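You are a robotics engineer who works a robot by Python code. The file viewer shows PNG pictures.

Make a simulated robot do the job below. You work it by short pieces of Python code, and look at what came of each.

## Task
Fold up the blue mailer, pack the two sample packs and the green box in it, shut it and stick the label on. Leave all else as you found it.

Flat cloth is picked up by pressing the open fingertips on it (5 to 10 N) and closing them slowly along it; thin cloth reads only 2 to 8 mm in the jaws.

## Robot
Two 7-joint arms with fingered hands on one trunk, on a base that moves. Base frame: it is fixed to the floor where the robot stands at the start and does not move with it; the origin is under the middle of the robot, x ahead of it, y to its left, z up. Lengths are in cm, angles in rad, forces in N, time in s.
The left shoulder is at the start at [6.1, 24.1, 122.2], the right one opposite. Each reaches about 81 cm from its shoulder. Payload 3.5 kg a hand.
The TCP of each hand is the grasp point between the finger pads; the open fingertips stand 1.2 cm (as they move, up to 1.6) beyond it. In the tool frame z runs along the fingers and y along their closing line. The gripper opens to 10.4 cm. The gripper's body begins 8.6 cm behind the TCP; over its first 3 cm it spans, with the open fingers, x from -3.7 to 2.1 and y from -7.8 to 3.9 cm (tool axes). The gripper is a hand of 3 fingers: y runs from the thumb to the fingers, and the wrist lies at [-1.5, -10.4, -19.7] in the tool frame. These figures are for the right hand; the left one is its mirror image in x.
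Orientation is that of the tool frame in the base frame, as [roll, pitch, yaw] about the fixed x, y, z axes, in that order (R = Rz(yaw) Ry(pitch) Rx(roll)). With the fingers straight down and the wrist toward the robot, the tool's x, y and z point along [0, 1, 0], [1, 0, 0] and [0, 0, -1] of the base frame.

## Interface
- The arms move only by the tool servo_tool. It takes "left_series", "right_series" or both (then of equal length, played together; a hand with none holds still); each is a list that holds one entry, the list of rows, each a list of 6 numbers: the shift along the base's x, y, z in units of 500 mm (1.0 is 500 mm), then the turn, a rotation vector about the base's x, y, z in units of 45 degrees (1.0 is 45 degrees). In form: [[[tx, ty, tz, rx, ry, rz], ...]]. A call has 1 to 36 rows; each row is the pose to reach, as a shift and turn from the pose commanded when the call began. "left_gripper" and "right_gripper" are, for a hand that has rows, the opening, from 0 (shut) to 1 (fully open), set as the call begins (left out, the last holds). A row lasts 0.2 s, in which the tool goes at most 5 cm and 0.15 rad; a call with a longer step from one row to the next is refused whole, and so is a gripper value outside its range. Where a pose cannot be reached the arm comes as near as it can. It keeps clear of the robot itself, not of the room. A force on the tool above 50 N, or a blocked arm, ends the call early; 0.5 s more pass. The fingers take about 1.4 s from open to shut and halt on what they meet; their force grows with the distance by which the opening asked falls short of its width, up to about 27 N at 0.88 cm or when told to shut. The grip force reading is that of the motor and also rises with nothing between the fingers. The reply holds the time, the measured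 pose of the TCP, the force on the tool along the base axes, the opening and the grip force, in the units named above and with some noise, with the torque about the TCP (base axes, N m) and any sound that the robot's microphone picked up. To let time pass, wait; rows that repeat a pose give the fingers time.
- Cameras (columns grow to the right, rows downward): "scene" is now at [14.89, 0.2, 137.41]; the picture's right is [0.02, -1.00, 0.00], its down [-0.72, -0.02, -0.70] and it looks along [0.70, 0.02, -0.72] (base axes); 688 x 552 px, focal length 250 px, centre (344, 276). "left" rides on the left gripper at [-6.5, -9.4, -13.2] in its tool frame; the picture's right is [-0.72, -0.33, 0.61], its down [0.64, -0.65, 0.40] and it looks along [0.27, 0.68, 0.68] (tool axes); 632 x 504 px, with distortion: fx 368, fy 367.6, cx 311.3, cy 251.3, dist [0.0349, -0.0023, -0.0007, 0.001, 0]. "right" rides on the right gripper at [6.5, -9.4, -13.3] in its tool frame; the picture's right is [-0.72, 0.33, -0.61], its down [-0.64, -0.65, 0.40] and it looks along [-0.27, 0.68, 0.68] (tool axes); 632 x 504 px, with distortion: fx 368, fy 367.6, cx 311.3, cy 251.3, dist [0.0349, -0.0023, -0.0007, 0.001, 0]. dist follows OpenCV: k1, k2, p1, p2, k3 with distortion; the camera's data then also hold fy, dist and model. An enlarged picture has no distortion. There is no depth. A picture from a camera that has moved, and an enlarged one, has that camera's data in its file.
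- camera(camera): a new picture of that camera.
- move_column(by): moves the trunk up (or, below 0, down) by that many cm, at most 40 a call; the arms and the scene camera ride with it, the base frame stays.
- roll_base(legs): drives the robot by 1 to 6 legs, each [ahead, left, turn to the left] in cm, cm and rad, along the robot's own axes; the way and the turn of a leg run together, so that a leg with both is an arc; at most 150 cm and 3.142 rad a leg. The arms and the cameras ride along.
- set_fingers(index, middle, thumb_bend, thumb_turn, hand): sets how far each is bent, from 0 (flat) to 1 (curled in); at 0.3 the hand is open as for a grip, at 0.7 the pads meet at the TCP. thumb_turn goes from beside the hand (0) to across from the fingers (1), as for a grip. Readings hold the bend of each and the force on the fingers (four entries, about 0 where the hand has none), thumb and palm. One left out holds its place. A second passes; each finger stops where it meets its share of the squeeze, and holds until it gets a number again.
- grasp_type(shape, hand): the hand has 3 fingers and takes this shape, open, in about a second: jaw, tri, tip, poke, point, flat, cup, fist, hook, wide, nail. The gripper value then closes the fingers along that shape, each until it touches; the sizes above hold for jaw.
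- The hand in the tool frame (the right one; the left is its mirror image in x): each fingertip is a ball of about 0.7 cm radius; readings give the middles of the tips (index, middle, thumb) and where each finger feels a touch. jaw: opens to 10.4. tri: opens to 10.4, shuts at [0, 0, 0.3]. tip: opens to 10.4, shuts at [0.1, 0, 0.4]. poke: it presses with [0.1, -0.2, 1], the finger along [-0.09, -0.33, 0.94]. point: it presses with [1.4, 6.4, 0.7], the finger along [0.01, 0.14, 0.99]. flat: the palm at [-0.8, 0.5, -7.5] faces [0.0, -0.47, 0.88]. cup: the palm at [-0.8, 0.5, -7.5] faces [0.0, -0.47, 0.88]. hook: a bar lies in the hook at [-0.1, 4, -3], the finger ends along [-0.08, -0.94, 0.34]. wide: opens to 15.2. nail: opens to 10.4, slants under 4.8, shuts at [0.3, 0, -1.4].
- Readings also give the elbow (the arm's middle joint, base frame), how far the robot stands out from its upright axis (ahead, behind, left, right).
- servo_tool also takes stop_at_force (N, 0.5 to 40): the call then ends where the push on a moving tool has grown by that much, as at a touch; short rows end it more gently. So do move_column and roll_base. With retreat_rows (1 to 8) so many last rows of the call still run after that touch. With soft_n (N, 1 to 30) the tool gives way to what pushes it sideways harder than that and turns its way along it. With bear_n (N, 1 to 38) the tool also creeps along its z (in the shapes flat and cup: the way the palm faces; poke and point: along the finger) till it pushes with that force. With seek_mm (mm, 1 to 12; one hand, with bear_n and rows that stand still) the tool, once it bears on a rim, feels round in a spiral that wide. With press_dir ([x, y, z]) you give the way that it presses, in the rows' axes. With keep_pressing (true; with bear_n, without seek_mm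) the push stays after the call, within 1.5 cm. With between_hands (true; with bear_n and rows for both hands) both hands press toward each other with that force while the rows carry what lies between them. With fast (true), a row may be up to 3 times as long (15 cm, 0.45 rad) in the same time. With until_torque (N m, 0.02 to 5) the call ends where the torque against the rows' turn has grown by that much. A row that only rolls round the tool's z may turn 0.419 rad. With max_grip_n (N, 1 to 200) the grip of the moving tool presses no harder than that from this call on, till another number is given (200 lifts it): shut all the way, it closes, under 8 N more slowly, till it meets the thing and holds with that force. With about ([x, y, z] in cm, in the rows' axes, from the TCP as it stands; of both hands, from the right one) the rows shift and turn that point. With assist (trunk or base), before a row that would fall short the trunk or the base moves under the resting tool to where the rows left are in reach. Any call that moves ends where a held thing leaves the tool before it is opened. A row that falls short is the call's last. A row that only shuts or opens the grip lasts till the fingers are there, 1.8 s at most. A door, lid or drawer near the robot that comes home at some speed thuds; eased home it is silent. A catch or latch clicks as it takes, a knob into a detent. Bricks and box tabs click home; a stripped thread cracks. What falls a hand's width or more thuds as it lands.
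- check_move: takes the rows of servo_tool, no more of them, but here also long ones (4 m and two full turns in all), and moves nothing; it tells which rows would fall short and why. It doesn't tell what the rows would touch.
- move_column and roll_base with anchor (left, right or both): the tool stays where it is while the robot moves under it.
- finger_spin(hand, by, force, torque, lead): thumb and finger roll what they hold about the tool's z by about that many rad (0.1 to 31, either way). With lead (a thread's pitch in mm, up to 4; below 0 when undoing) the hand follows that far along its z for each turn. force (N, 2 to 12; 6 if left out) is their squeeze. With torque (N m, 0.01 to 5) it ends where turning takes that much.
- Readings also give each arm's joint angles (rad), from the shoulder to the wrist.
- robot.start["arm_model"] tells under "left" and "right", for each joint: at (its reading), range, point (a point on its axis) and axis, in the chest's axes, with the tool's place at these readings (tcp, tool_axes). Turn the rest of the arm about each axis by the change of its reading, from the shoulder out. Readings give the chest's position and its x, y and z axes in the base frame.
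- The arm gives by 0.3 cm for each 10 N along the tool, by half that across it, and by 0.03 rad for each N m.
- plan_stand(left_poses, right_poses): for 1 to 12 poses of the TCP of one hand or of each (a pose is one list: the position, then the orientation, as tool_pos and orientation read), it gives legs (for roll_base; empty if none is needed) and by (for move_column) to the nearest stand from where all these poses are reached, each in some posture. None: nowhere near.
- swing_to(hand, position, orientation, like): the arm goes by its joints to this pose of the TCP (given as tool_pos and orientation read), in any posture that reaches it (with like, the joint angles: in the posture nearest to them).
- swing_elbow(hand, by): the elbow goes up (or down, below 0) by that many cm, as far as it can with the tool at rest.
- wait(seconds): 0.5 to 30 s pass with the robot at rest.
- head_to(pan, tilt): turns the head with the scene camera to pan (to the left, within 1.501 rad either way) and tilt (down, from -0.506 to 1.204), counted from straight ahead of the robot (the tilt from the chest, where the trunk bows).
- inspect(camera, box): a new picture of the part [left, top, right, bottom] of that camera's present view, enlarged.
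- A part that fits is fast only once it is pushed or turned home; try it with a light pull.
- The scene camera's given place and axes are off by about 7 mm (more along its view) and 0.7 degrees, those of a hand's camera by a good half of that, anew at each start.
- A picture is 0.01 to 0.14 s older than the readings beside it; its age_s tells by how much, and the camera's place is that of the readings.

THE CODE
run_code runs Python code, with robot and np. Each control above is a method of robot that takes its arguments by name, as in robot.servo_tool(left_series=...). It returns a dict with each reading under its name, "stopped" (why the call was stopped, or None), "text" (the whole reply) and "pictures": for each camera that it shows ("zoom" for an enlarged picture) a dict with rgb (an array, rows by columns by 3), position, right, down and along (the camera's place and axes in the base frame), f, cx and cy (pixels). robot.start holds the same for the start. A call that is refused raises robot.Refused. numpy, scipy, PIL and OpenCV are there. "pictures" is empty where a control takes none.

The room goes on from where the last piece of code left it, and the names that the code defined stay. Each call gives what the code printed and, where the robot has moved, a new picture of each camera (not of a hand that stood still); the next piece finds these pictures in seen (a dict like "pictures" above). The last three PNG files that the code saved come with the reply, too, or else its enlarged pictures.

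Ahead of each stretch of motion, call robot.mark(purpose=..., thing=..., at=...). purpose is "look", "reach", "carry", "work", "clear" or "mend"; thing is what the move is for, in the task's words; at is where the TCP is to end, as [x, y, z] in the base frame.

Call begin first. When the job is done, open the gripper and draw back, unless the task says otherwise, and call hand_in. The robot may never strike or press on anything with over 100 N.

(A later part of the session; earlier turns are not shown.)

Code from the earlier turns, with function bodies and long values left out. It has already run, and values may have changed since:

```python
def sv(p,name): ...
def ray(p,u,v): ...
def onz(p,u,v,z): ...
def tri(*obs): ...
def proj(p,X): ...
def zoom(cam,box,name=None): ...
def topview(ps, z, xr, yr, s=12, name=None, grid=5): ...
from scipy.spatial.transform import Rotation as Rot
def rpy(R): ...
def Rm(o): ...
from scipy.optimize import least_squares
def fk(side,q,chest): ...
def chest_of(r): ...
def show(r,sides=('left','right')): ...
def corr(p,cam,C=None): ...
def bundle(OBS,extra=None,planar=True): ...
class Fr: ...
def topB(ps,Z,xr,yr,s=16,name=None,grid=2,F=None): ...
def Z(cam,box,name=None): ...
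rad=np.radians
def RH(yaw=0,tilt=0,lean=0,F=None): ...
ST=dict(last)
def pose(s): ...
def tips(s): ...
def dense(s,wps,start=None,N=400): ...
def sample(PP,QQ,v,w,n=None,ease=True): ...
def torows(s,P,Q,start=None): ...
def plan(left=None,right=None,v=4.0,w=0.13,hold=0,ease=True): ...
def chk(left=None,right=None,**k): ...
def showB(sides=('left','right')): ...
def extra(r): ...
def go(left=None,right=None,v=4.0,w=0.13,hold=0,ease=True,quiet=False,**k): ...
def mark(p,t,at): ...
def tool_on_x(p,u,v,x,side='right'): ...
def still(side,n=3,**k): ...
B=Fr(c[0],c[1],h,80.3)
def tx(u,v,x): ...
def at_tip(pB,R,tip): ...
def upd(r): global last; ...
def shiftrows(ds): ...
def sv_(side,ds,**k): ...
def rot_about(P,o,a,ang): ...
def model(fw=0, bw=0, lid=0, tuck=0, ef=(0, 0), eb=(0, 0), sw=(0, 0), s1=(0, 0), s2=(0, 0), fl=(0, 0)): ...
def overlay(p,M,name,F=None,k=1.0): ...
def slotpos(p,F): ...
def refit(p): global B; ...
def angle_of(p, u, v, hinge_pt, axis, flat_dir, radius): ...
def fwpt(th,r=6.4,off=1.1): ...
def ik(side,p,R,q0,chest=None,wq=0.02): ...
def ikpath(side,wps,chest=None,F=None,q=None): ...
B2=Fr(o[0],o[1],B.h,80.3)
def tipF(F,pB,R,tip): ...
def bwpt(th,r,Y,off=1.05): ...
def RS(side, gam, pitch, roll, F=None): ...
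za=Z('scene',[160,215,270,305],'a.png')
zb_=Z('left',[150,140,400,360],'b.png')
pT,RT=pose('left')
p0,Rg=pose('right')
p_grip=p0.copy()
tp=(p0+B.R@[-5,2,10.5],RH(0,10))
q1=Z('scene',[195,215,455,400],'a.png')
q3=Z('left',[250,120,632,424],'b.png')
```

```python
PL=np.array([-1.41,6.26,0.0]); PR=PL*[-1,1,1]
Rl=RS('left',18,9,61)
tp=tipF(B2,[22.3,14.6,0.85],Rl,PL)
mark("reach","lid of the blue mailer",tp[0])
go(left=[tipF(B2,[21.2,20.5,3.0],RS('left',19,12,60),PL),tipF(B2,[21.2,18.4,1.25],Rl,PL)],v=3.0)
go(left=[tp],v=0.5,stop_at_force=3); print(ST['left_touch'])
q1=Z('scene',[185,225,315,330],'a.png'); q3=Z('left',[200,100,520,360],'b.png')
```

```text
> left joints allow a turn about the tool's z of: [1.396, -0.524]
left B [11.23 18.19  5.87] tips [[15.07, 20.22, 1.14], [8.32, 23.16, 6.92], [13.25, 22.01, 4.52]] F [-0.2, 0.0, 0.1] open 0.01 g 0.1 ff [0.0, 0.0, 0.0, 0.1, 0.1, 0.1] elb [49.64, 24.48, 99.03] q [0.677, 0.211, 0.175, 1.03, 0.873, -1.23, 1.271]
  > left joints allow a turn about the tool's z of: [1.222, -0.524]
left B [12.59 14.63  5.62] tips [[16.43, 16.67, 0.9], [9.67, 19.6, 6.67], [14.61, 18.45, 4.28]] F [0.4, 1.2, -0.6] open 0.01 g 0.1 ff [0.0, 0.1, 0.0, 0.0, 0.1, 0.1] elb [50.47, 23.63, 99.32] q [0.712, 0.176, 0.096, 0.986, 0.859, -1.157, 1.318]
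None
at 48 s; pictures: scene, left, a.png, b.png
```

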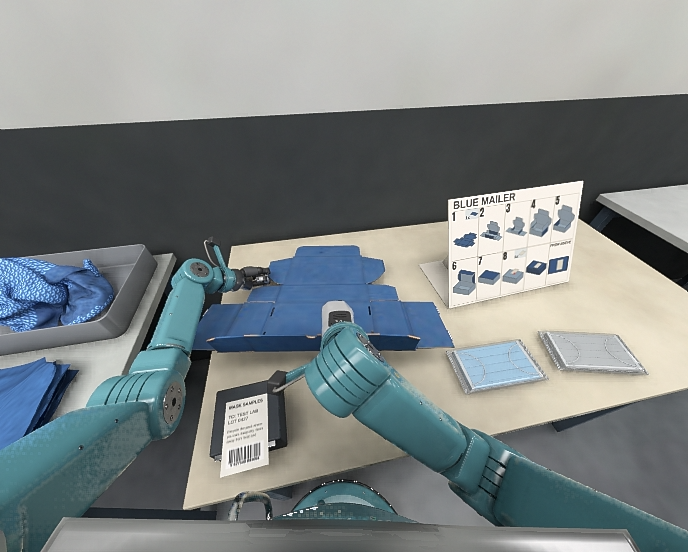

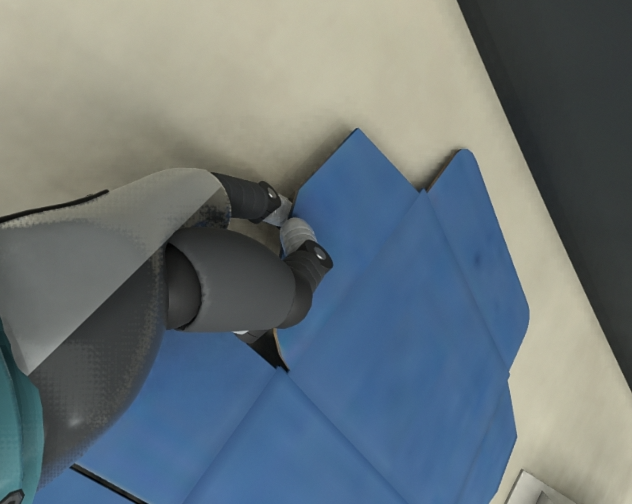

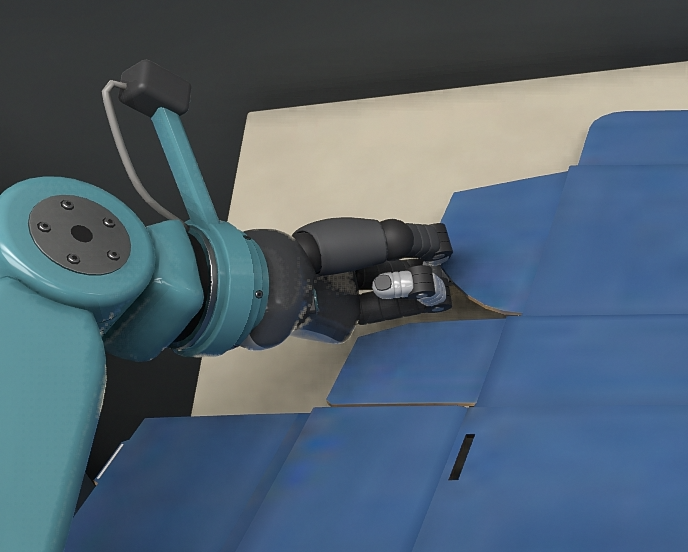

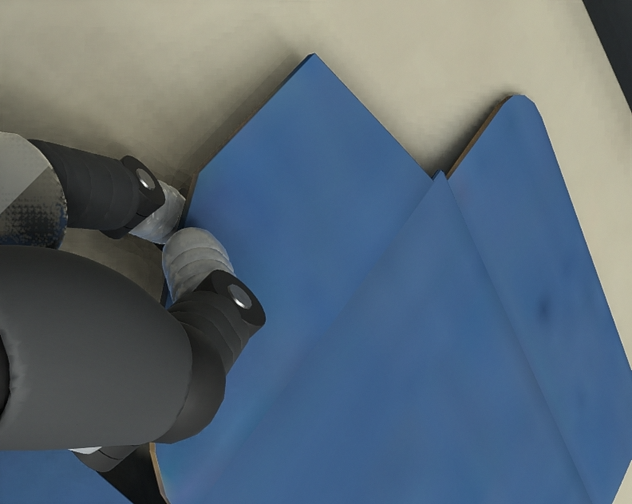

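```python
tp=(p_grip+B.R@[-5.8,2,0.45],RH(0,16))
mark("carry","blue mailer",tp[0])
go(right=[(p_grip+B.R@[-5.4,2,3.5],RH(0,14)),tp],v=2.0); print(ST['right_touch'],ST['left_touch'])
B_old=B; o=B.w([-5.8,1.8,0]); B=Fr(o[0],o[1],B.h-rad(2.2),80.3)
q1=Z('scene',[215,235,455,400]); refit(q1); overlay(q1,model(fw=73,bw=8),'a.png',k=1.5)
showB()
```

```text
> right joints allow a turn about the tool's z of: [0.349, -5.061]
right B [-15.44  -2.25   4.88] tips [[-15.5, -1.93, 6.32], [-17.34, -3.09, 10.56], [-16.83, -1.87, 6.03]] F [0.2, -0.4, 0.3] open 0.02 g 13.8 ff [11.0, 0.0, 0.0, 0.1, 10.8, 0.0] elb [41.65, -32.21, 92.91] q [0.325, 0.14, -1.155, 2.028, -0.569, -1.543, 1.03]
[[0.1, -0.22, -0.88], None, [0.1, -0.58, -1.4]] [[-1.72, 5.32, -1.95], None, None]
slots [(0, -1), (0, 1)] shift [-0.31 -0.14] deg -0.5726771027644835 res 0.03775765288790156
[73.56  1.17 80.3 ] 3.1387739733614293
left B [18.05 13.86  5.58] tips [[21.73, 16.03, 0.85], [14.91, 18.69, 6.63], [19.89, 17.77, 4.23]] F [0.4, 0.0, -1.6] open 9.59 g 0.1 ff [0.7, 0.0, 0.1, 0.0, 0.1, 0.0] elb [50.52, 23.48, 99.39] q [0.712, 0.176, 0.096, 0.983, 0.86, -1.157, 1.316]
right B [-9.12 -4.37  4.88] tips [[-9.2, -4.05, 6.32], [-10.98, -5.3, 10.56], [-10.53, -4.06, 6.03]] F [0.2, -0.4, 0.3] open 0.02 g 13.8 ff [11.0, 0.0, 0.0, 0.1, 10.8, 0.0] elb [41.65, -32.21, 92.91] q [0.325, 0.14, -1.155, 2.028, -0.569, -1.543, 1.03]
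at 50 s; pictures: scene, right, left, a.png
```

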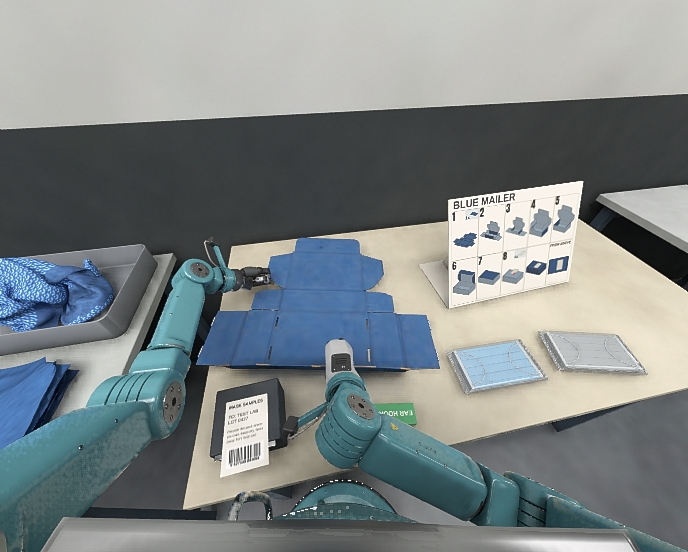

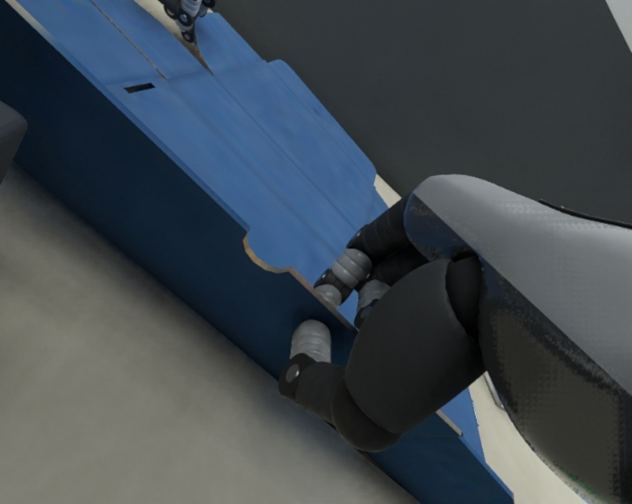

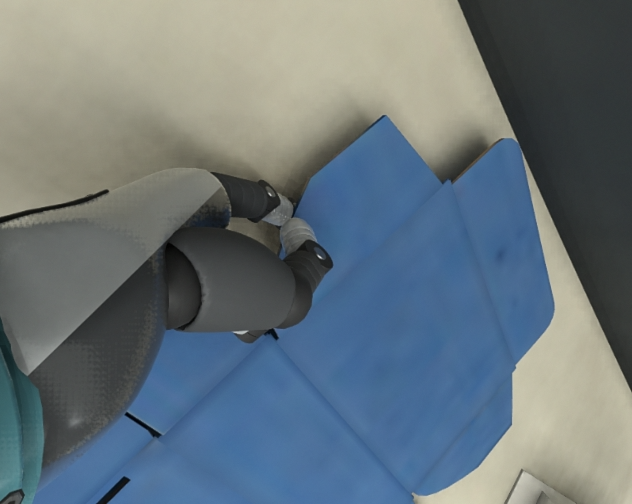

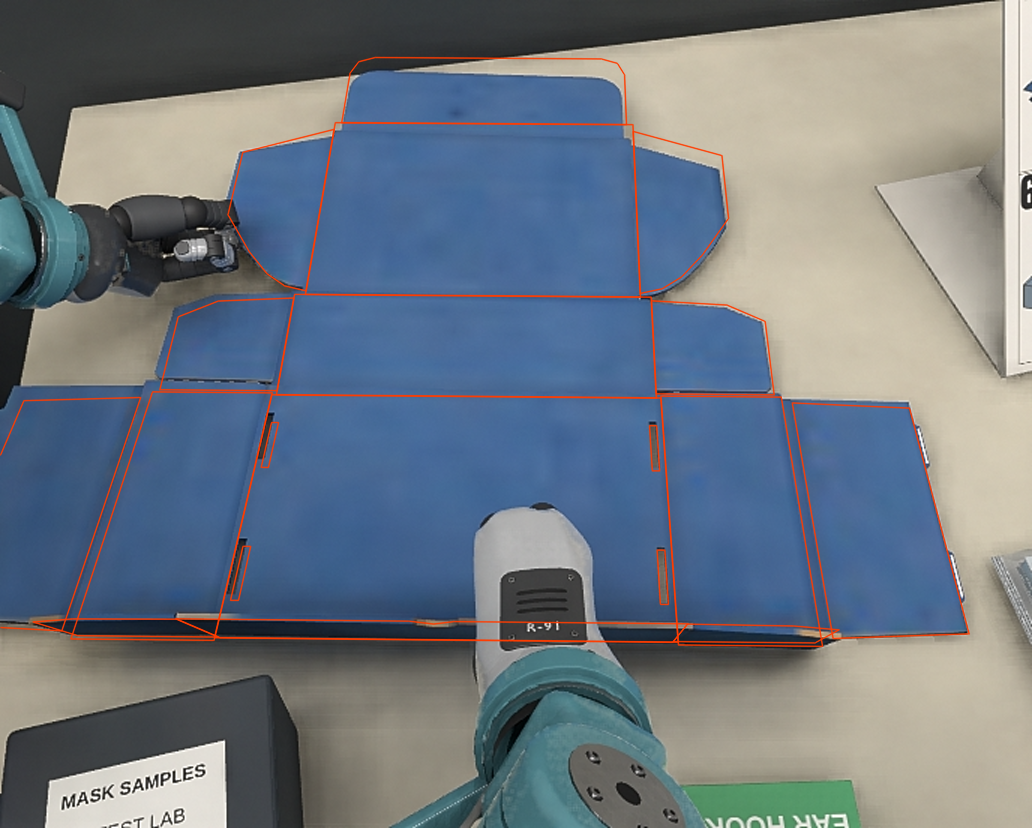

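```python
p0,Rg=pose('right')
Rh_=RH(52,0)
mark("reach","blue mailer",B.w([-0.3,1,1.2]))
rows=plan(right=[(B.w([-9.6,-4.3,7.0]),RH(0,14)),(B.w([-8.0,-3.8,11.5]),RH(10,8)),(B.w([-2.0,-1,10.5]),RH(42,0)),(B.w([-0.3,1,5]),Rh_),(B.w([-0.3,1,1.6]),Rh_)],v=3.0)
rows['right_series'][0]=[[0]*6]+rows['right_series'][0]
r=upd(robot.servo_tool(**rows,right_gripper=1.0)); extra(r); showB()
mark("work","blue mailer",B.w([-0.3,1,1.0]))
still('right',4,bear_n=16,keep_pressing=True); print(ST['right_touch'],ST['left_touch'])
q1=Z('scene',[215,235,455,400]); refit(q1); overlay(q1,model(fw=73,bw=8),'a.png',k=1.5)
```

```text
> right joints allow a turn about the tool's z of: [0.873, -1.396]
left B [18.07 13.87  5.6 ] tips [[21.79, 16.12, 0.74], [14.92, 18.7, 6.65], [19.9, 17.78, 4.25]] F [-0.4, -1.2, -0.8] open 9.59 g 0.0 ff [0.7, 0.0, 0.0, 0.0, 0.0, 0.0] elb [50.71, 23.53, 99.49] q [0.712, 0.176, 0.096, 0.984, 0.86, -1.157, 1.318]
right B [-0.51  1.1   1.56] tips [[3.01, 5.66, 1.38], [-0.01, 0.26, 6.26], [-4.14, -3.61, 1.29]] F [-0.2, 0.7, 0.0] open 9.92 g 0.0 ff [0.2, 0.0, 0.0, 0.1, 0.0, 0.0] elb [52.45, -30.09, 98.08] q [0.709, 0.079, -0.955, 1.497, 0.492, -1.134, 0.058]
  > right joints allow a turn about the tool's z of: [0.873, -1.222]
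right B [-0.34  1.24  0.64] tips [[3.23, 5.76, 0.39], [0.14, 0.39, 5.34], [-4.04, -3.63, 0.43]] F [0.0, -0.7, 14.5] open 9.62 g 0.0 ff [6.1, 0.1, 0.1, 0.0, 7.9, 0.0] elb [52.24, -30.02, 98.01] q [0.703, 0.07, -0.958, 1.464, 0.487, -1.103, 0.047]
[[-0.01, 5.71, 0.71], None, [0.01, -6.11, 0.53]] [[-1.55, 5.69, -1.09], None, None]
slots [(0, -1), (1, -1), (1, 1)] shift [-0.28 -0.54] deg -1.0980518975912636 res 0.04528202703533779
[73.31  0.61 80.3 ] 2.0407220757701654
at 60 s; pictures: scene, right, left, a.png
```

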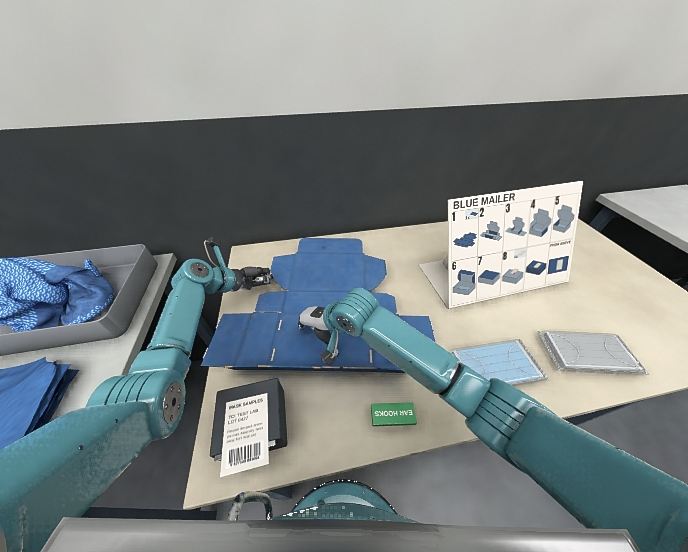

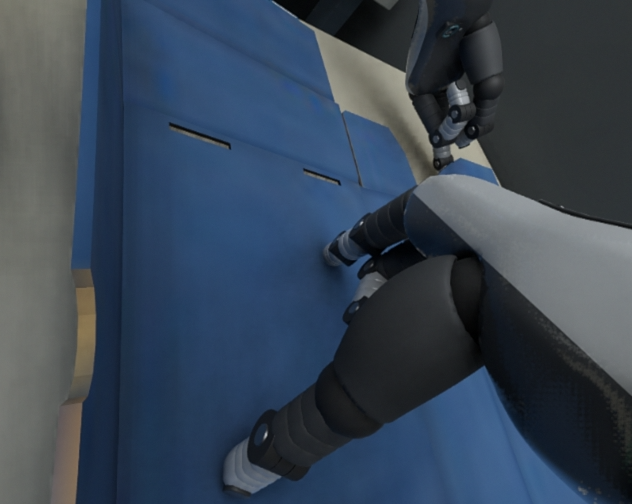

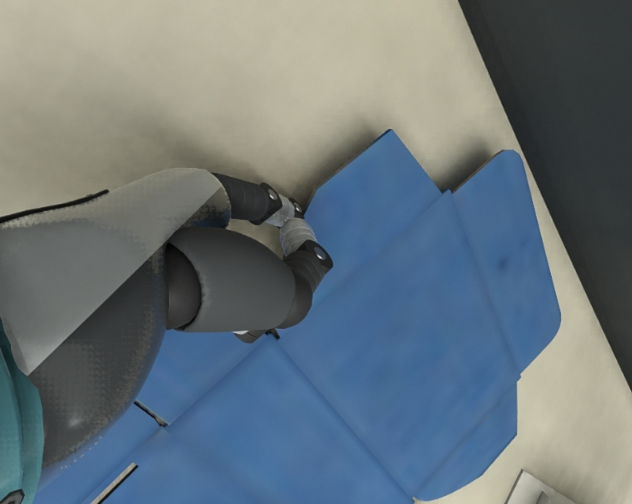

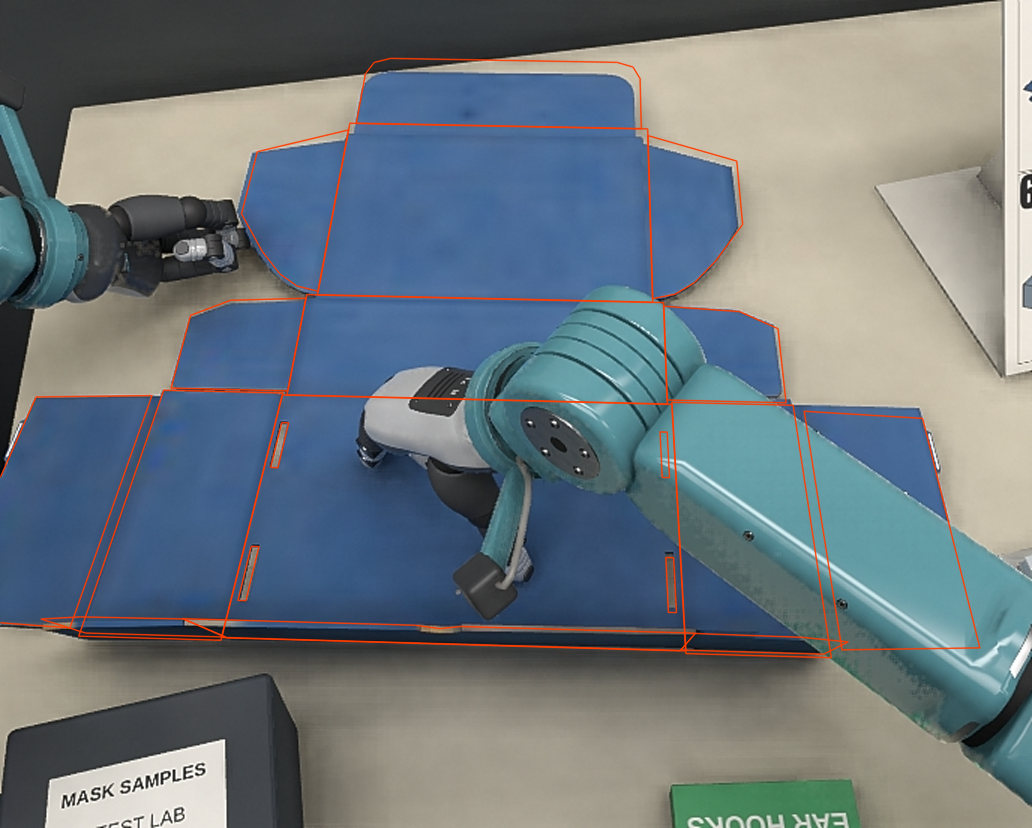

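```python
print(B.b(tips('left'))[0])
def lpt(a,r_,g_,p_,ro,Y=15.8): return tipF(B,bwpt(a,r_,Y),RS('left',g_,p_,ro),PL)
wp=[tipF(B,[22.2,16.0,1.3],RS('left',18,9,60),PL),lpt(22,14.8,15,9,52),lpt(38,15.3,11,9,42),lpt(55,15.8,6,9,30)]
mark("work","lid of the blue mailer",lpt(98,17,0,10,5)[0])
go(left=wp,v=2.0); print(ST['left_touch'],ST['right_contact_force'])
q1=Z('scene',[215,195,455,400]); refit(q1); overlay(q1,model(fw=73,bw=50,lid=8),'a.png',k=1.5)
```

```text
[21.71 17.07  0.85]
  > left joints allow a turn about the tool's z of: [1.222, -1.396]
left B [12.09 14.89 14.11] tips [[18.12, 15.84, 12.22], [10.37, 20.47, 14.52], [15.38, 17.96, 14.59]] F [-0.6, -0.5, 0.4] open 0.02 g 0.1 ff [0.0, 0.0, 0.1, 0.0, 0.0, 0.0] elb [45.8, 26.44, 97.36] q [0.538, 0.284, 0.117, 1.365, 1.194, -1.227, 0.819]
None [1.4, -3.7, 16.1]
slots [(0, -1), (1, -1), (1, 1)] shift [ 0.19 -0.07] deg -0.9607921958581457 res 0.028063287759234612
[73.51  0.55 80.3 ] 1.0799298799120198
at 63 s; pictures: scene, left, a.png
```

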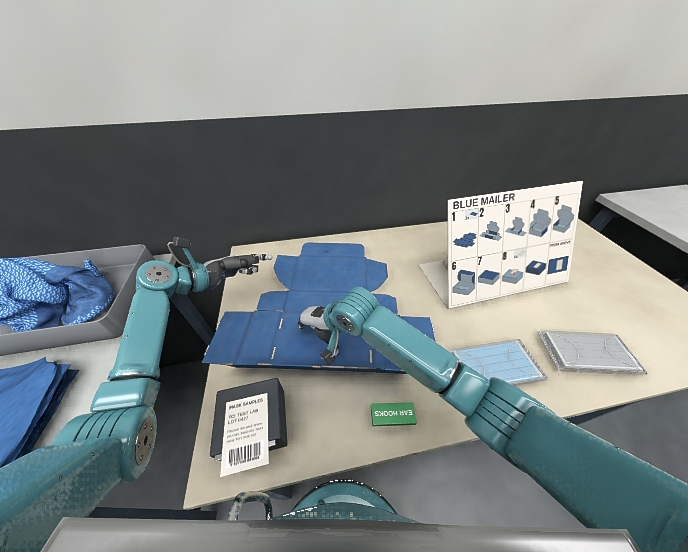

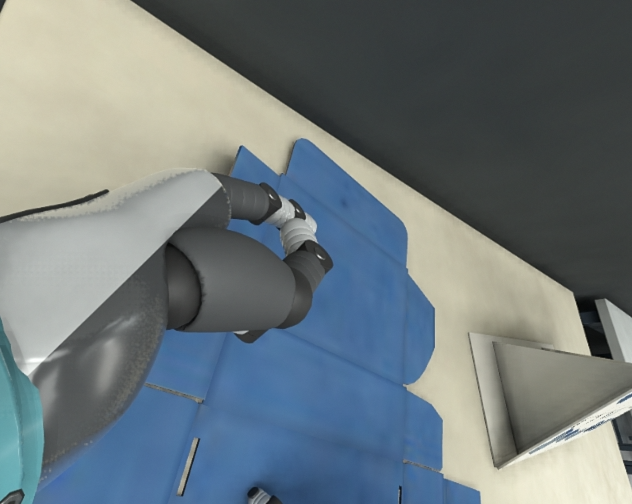

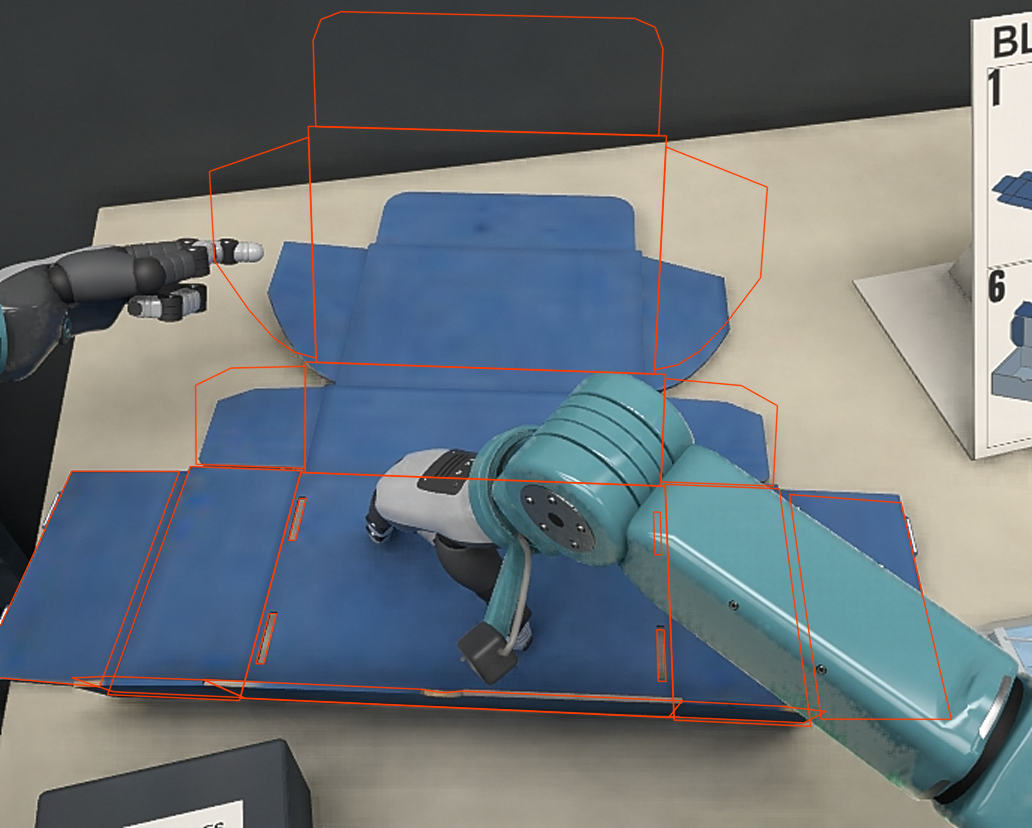

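```python
q1=Z('scene',[250,230,400,320],'a.png'); q3=Z('left',[180,120,460,420],'b.png')
def fitang(obs,free,base,F=None):
    # obs: (picture, panel, vertex index, u, v)
    F=F or B
    def mk(x):
        k={a:(list(b) if isinstance(b,(tuple,list)) else b) for a,b in base.items()}
        for n,v in zip(free,x):
            if n[-1] in '01' and n[:-1] in('ef','eb','sw','s1','s2','fl'): k.setdefault(n[:-1],[0,0]); k[n[:-1]][int(n[-1])]=v
            else: k[n]=v
        return k
    def res(x):
        M=model(**mk(x)); return np.concatenate([proj(p,F.w(M[n][i]))[0]-[u,v] for p,n,i,u,v in obs])
    x0=[(base.get(n[:-1],[0,0])[int(n[-1])] if n[-1] in '01' and n[:-1] in('ef','eb','sw','s1','s2','fl') else base.get(n,0)) for n in free]
    s=least_squares(res,np.array(x0,float)+.1); print(dict(zip(free,s.x.round(1))),'res',s.fun.round(1)); return mk(s.x)
```

```text
at 66 s; pictures: a.png, b.png
```

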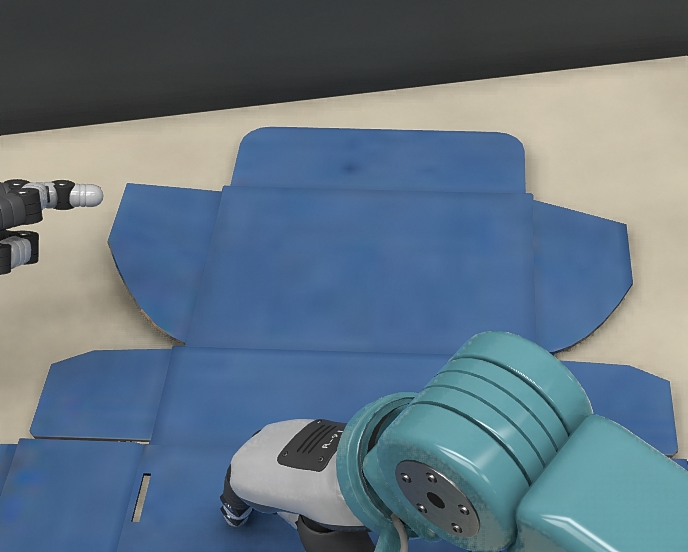

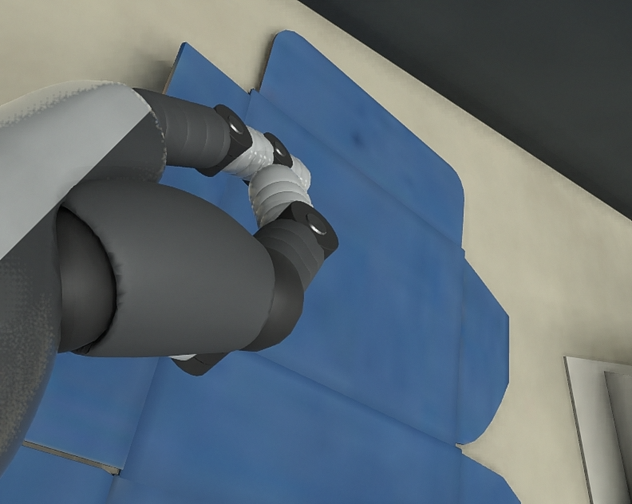

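```python
K=fitang([(q1,'fl1',5,127,183),(q1,'fl1',4,108,242),(q1,'lid',2,223,186),(q1,'lid',1,532,194),(q1,'fl0',5,626,224),(q1,'fl0',4,632,283),(q3,'fl1',5,184,42),(q3,'lid',2,251,90),(q3,'fl0',5,509,317),(q1,'eb1',3,94,351),(q1,'back',2,173,347)],['bw','lid','fl0','fl1'],dict(fw=73))
for n,(a,b) in dict(flapfar=((127,183),(184,42)),lidcorner=((223,186),(251,90))).items():
    X,e=tri((q1,*a),(q3,*b)); print(n,B.b(X),e)
```

```text
{'bw': np.float64(2.6), 'lid': np.float64(-1.5), 'fl0': np.float64(0.3), 'fl1': np.float64(22.8)} res [ 2.1 -1.   1.4 -1.1  3.  -3.6  3.2 -2.2  2.1 -0.8  2.2  0.6  0.5 11.2  3.8  7.2  0.5  8.2 -0.  -1.4  1.1 -1.8]
flapfar [29.21 18.09  3.01] [0.25, 0.25]
lidcorner [32.24 11.96  0.29] [0.23, 0.23]
at 66 s; pictures: none, as the robot has not moved
```

```python
mark("mend","lid of the blue mailer",pose('left')[0]+[0,0,-5])
r=upd(robot.move_column(by=-5,anchor="right")); extra(r); showB(); print(ST['chest position'],ST['chest axes'],ST['stands out'],r.get('right_still pressing with'))
r=upd(robot.grasp_type(shape="jaw",hand="left")); extra(r)
```

```text
left B [11.57 15.04  9.2 ] tips [[17.57, 16.12, 7.32], [9.72, 20.59, 9.6], [14.78, 18.19, 9.68]] F [0.5, 0.6, 0.0] open 0.02 g 0.0 ff [0.0, 0.1, 0.1, 0.1, 0.0, 0.1] elb [45.44, 28.02, 91.69] q [0.517, 0.34, 0.068, 1.44, 1.25, -1.182, 0.862]
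right B [-0.24  1.63  0.78] tips [[3.01, 6.38, 0.47], [0.28, 0.81, 5.48], [-3.8, -3.22, 0.71]] F [1.2, -2.0, 15.3] open 9.55 g 0.0 ff [5.3, 0.0, 0.1, 0.0, 9.9, 0.0] elb [54.04, -30.15, 93.63] q [0.763, 0.082, -0.93, 1.634, 0.485, -1.272, 0.106]
[32.27, -7.0, 117.49] [[0.9873, 0.0489, -0.1515], [-0.0494, 0.9988, 0.0002], [0.1513, 0.0073, 0.9885]] [66.1, 24.0, 44.2, 31.0] 16
at 68 s; pictures: scene, right, left
```

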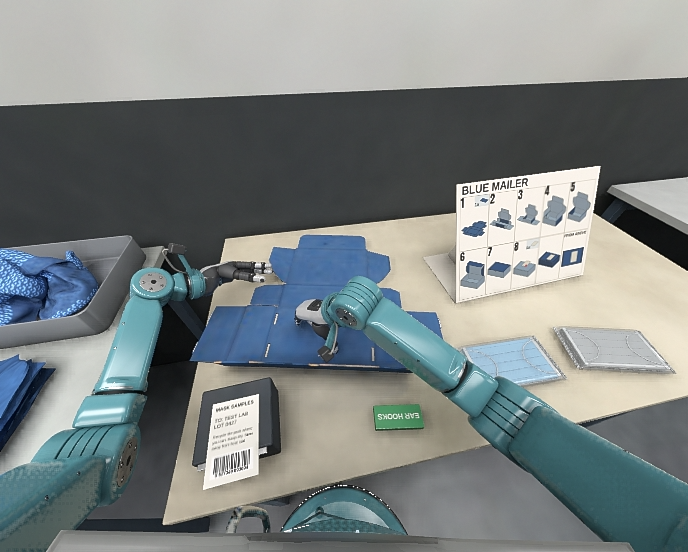

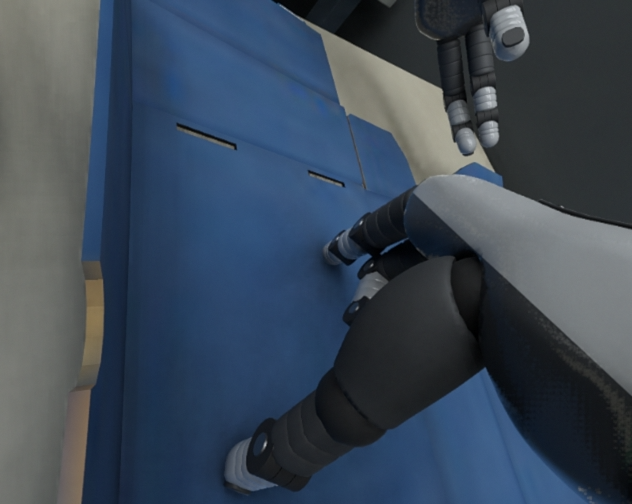

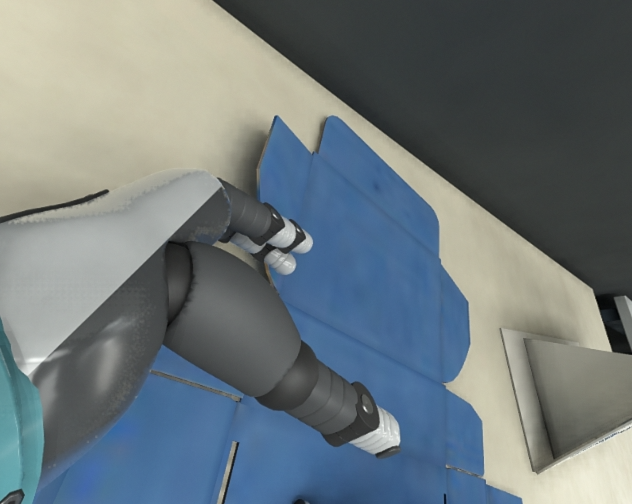

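```python
q1=Z('scene',[215,215,455,390]); refit(q1)
def RP(lam,pitch=45,side='left'):
    return B.R@Rot.from_euler('y',-rad(lam)).as_matrix()@B.R.T@RS(side,0,pitch,90)
FI=np.array([0.25,3.3,0.35])   # middle of the two fingertips at half opening
Rp=RP(22)
wp=[tipF(B,[21.5,20.0,5.0],RP(35,30),FI),tipF(B,[23,19.3,1.7],Rp,FI),tipF(B,[23,18.0,1.25],Rp,FI)]
w2=[tipF(B,[23,16.0,1.25],Rp,FI),tipF(B,[23,15.3,2.4],Rp,FI)]
ikpath('left',wp+w2); chk(left=wp+w2)
mark("mend","lid of the blue mailer",w2[-1][0])
go(left=wp,v=2.5,left_gripper=0.5); print(ST['left_touch'],ST['left_fingertips'])
q3=Z('left',[150,80,520,400],'b.png');q1=Z('scene',[215,225,345,325],'a.png')
```

```text
slots [(0, -1), (1, -1), (1, 1)] shift [0.14 0.01] deg 0.7773388740287366 res 0.05650903880585467
[73.65  0.56 80.3 ] 1.8572687539407564
tcp [20.  18.7  7.6] err 0.0 0 q [ 0.86  0.33 -0.1   1.16  0.79 -1.3   1.38] elb [-19.  28.  17.] wr [ 8. 31. 22.] d 52
tcp [22.3 17.2  4.2] err 0.0 0 q [ 1.07  0.23 -0.29  0.88  0.49 -1.36  1.6 ] elb [-15.  24.  21.] wr [13. 24. 23.] d 55
tcp [22.3 15.9  3.7] err 0.0 0 q [ 1.06  0.21 -0.3   0.88  0.48 -1.35  1.62] elb [-15.  24.  21.] wr [13. 22. 23.] d 55
tcp [22.3 13.9  3.7] err 0.0 0 q [ 1.06  0.18 -0.32  0.9   0.46 -1.35  1.66] elb [-15.  23.  21.] wr [13. 20. 23.] d 55
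tcp [22.3 13.2  4.9] err 0.0 0 q [ 1.07  0.17 -0.32  0.93  0.45 -1.39  1.68] elb [-15.  22.  21.] wr [13. 20. 24.] d 54
9 rows: every row is in reach
left fingertips at the last pose, as now bent (base frame): [[97.5, 18.4, 81.5], [96.0, 18.5, 80.6], [94.1, 10.2, 89.0]]
  > left joints allow a turn about the tool's z of: [1.222, -0.349]
left B [22.36 15.99  3.9 ] tips [[23.91, 18.03, 1.67], [22.37, 18.03, 1.12], [21.54, 13.35, 6.0]] F [0.4, -0.4, -0.8] open 5.21 g 0.1 ff [0.0, 0.0, 0.0, 0.1, 0.0, 0.0] elb [58.0, 23.98, 101.44] q [1.07, 0.216, -0.326, 0.869, 0.506, -1.337, 1.625]
None [[-0.6, 3.31, 0.42], [1.03, 3.27, 0.37], [-0.02, -3.46, 0.29]]
at 74 s; pictures: scene, left, b.png, a.png
```

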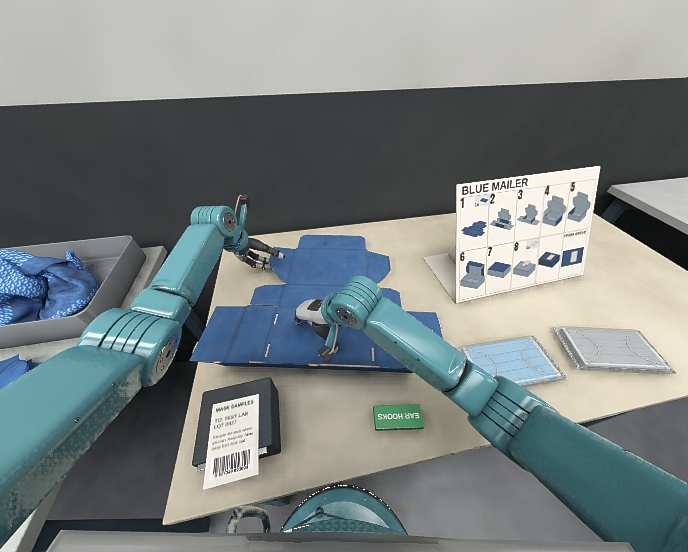

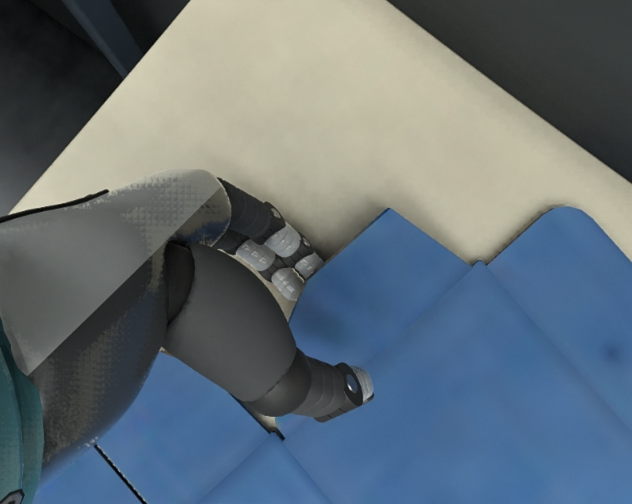

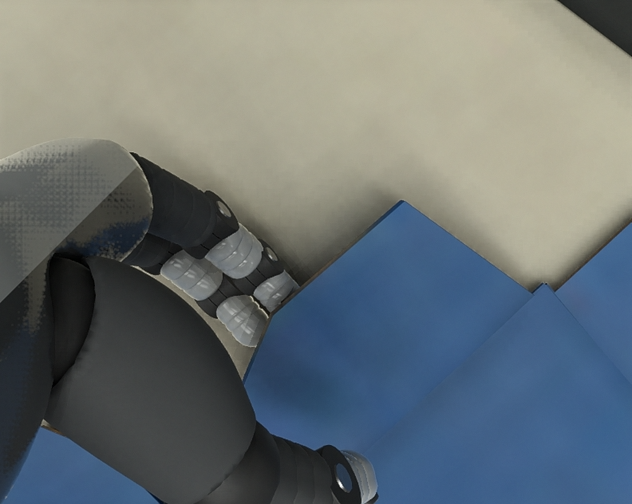

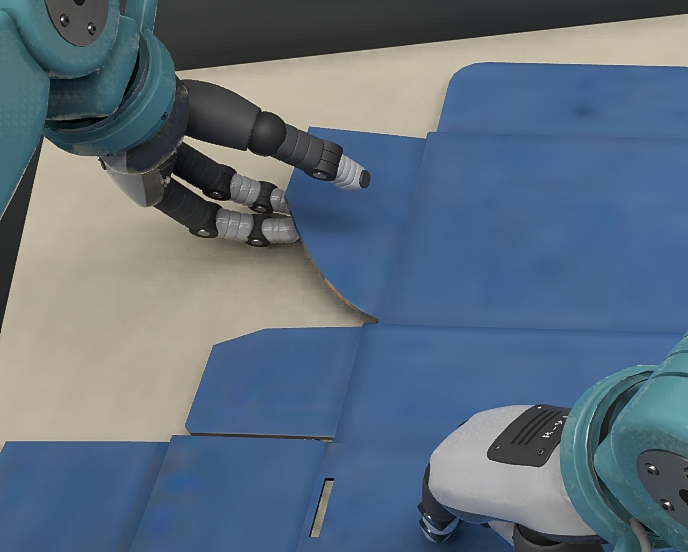

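```python
go(left=[tipF(B,[23.2,17.2,1.1],Rp,FI),tipF(B,[23.2,15.8,1.25],Rp,FI),tipF(B,[23.2,15.15,2.2],Rp,FI)],v=1.2); print(ST['left_touch'])
FC=np.array([0.25,0.9,0.35])
go(left=[tipF(B,[23.2,15.05,2.3],Rp,FC)],v=0.75,hold=3,left_gripper=0.0,max_grip_n=12); print(ST['left_touch'],ST['left_fingertips'])
q3=Z('left',[150,80,520,400],'b.png');q1=Z('scene',[215,225,345,325],'a.png')
```

```text
> left joints allow a turn about the tool's z of: [1.222, -0.349]
left B [22.31 13.01  4.74] tips [[23.88, 15.13, 2.42], [22.33, 15.05, 1.96], [21.49, 10.37, 6.84]] F [0.0, 0.1, -0.8] open 5.22 g 0.2 ff [0.7, 0.0, 0.1, 0.0, 0.1, 0.0] elb [58.27, 22.84, 101.25] q [1.066, 0.175, -0.342, 0.911, 0.473, -1.365, 1.686]
[[-0.82, 2.88, 0.28], None, None]
  > left joints allow a turn about the tool's z of: [1.222, -0.175]
left B [23.2  14.62  2.97] tips [[24.76, 16.67, 0.78], [22.56, 14.92, 1.61], [23.02, 13.5, 3.64]] F [0.4, 1.0, -0.6] open 1.89 g 0.1 ff [0.0, 0.7, 0.0, 0.1, 0.0, 0.1] elb [58.87, 22.79, 102.18] q [1.105, 0.173, -0.337, 0.773, 0.48, -1.283, 1.621]
[None, [0.91, 0.29, 0.34], None] [[-0.63, 3.3, 0.41], [1.1, 0.94, 0.51], [-0.09, -1.28, 0.3]]
at 80 s; pictures: scene, left, b.png, a.png
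```

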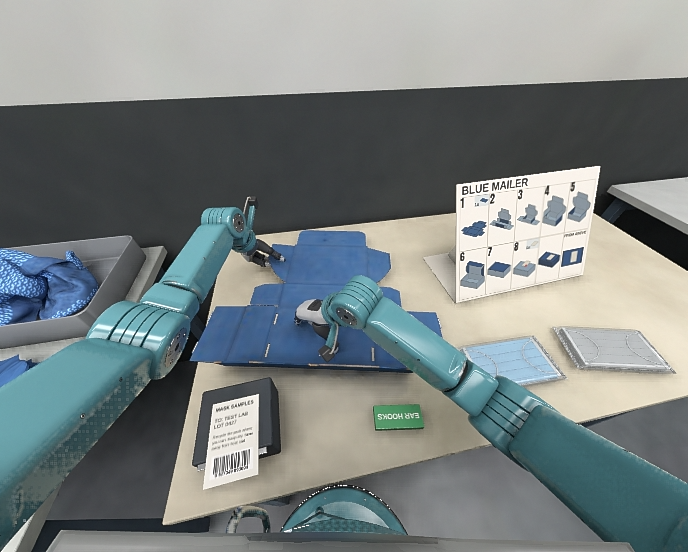

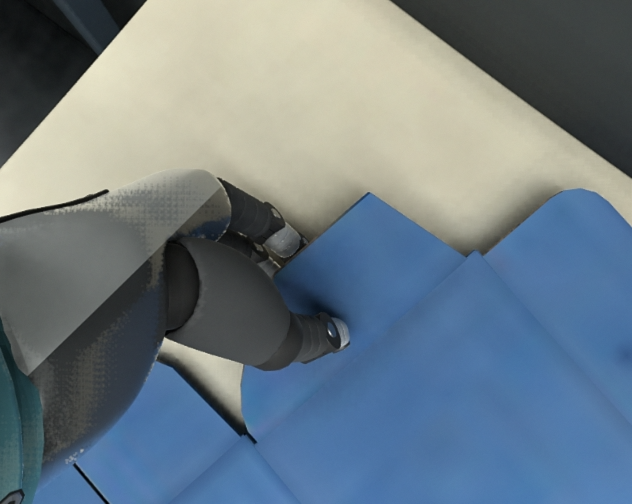

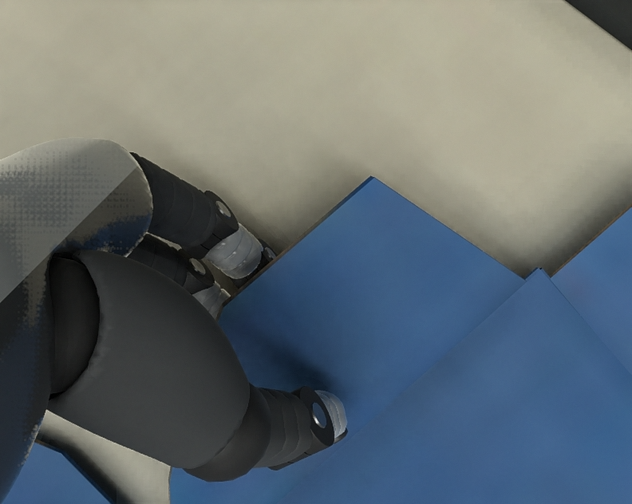

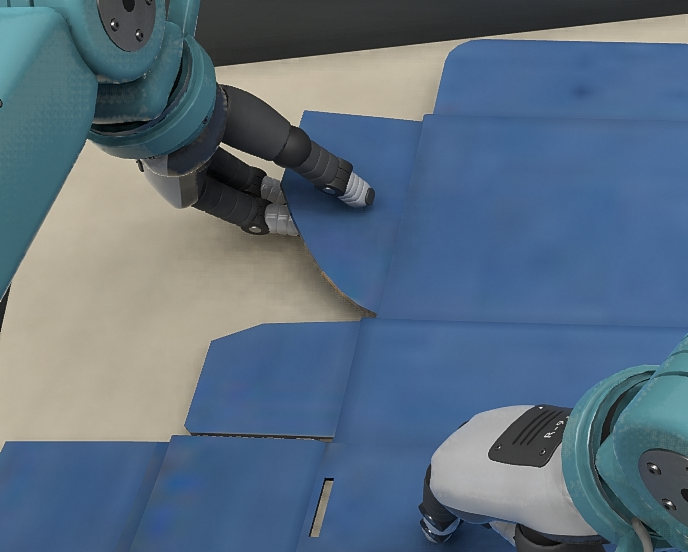

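```python
r=upd(robot.wait(seconds=0.5)); extra(r); showB(['left']); print(ST['left_touch'],ST['left_fingertips'])
q3=Z('left',[150,80,520,400],'b.png');q1=Z('scene',[215,225,405,345],'a.png')
```

```text
left B [23.17 14.61  2.98] tips [[24.23, 15.75, 1.79], [22.55, 14.92, 1.62], [23.34, 14.44, 2.92]] F [0.1, 0.3, 0.0] open 0.53 g 12.2 ff [0.3, 9.1, 0.0, 0.0, 8.3, 0.0] elb [58.87, 22.79, 102.18] q [1.103, 0.175, -0.337, 0.777, 0.48, -1.283, 1.62]
[None, [0.85, 0.45, 0.4], [0.05, 0.37, 0.46]] [[-0.52, 1.87, 0.26], [1.1, 0.94, 0.51], [-0.13, -0.04, 0.2]]
at 83 s; pictures: scene, left, b.png, a.png
```

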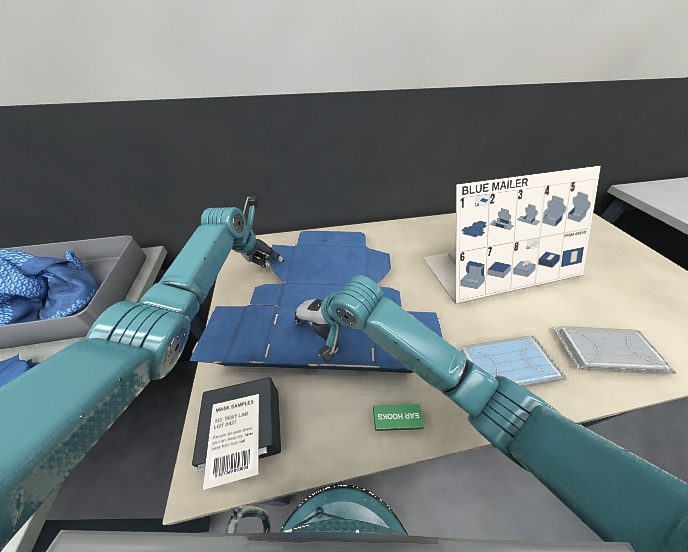

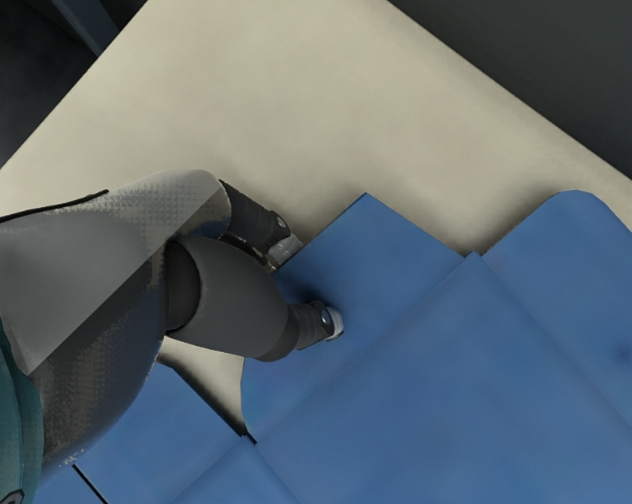

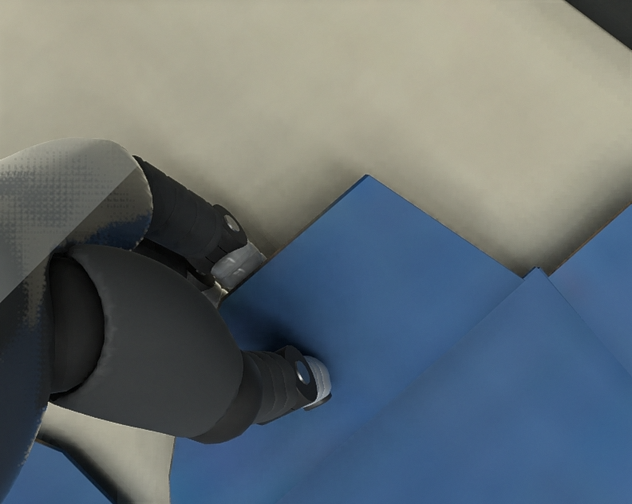

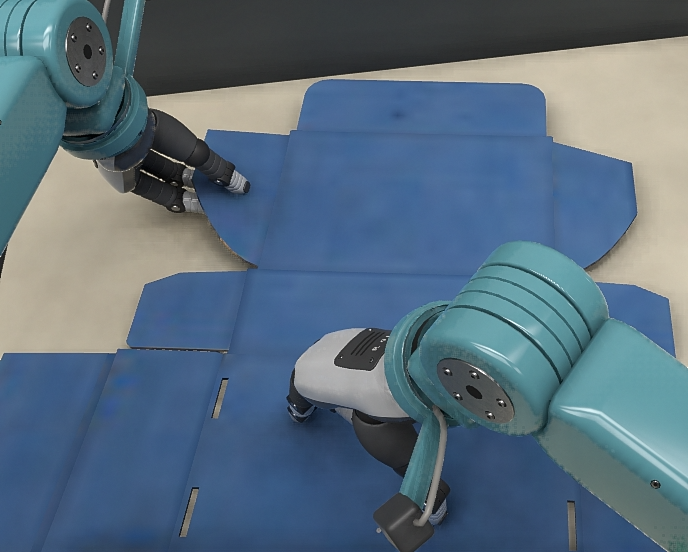

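```python
PP_=np.array([0.45,0.41,0.43]); pT,RT=pose('left'); c0=B.b(pT+RT@PP_); rr=np.hypot(c0[0]-8.1,c0[2]); aa=np.degrees(np.arctan2(c0[2],c0[0]-8.1)); print(c0,rr,aa)
def cpt(a,dr=-0.15,dy=-0.35,lam=None): 
    lam=np.interp(a,[aa,30,65,108],[22,28,56,82]) if lam is None else lam
    return tipF(B,[8.1+(rr+dr)*np.cos(rad(a)),c0[1]+dy,(rr+dr)*np.sin(rad(a))],RP(lam),PP_)
wp=[cpt(18,-0.05,-0.15),cpt(30),cpt(45),cpt(60)]
mark("work","lid of the blue mailer",cpt(106)[0])
go(left=wp,v=1.6); print(ST['left_touch'],ST['right_contact_force'])
q1=Z('scene',[215,175,455,390]); refit(q1); overlay(q1,model(fw=73,bw=48,lid=10,fl=(0,38)),'a.png',k=1.5)
```

```text
[22.98 14.6   2.26] 15.053657618106659 8.633949461287724
  > left joints allow a turn about the tool's z of: [6.283, -1.92]
left B [15.33 14.58 13.59] tips [[16.83, 15.72, 13.07], [15.45, 14.85, 11.81], [15.35, 14.23, 13.59]] F [0.9, 3.1, -1.5] open 0.4 g 12.3 ff [0.0, 12.8, 0.0, 0.0, 8.9, 0.0] elb [46.89, 27.99, 92.71] q [0.588, 0.38, -0.244, 1.859, 0.368, -1.258, 1.855]
[None, [1.27, 0.55, 0.57], [0.07, 0.27, 0.18]] [-0.3, 0.2, 16.0]
slots [(0, -1), (1, -1), (1, 1)] shift [-0.13  0.06] deg -0.29047951251865056 res 0.025037448148960806
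[73.52  0.61 80.3 ] 1.5667892414221058
at 86 s; pictures: scene, left, a.png
```

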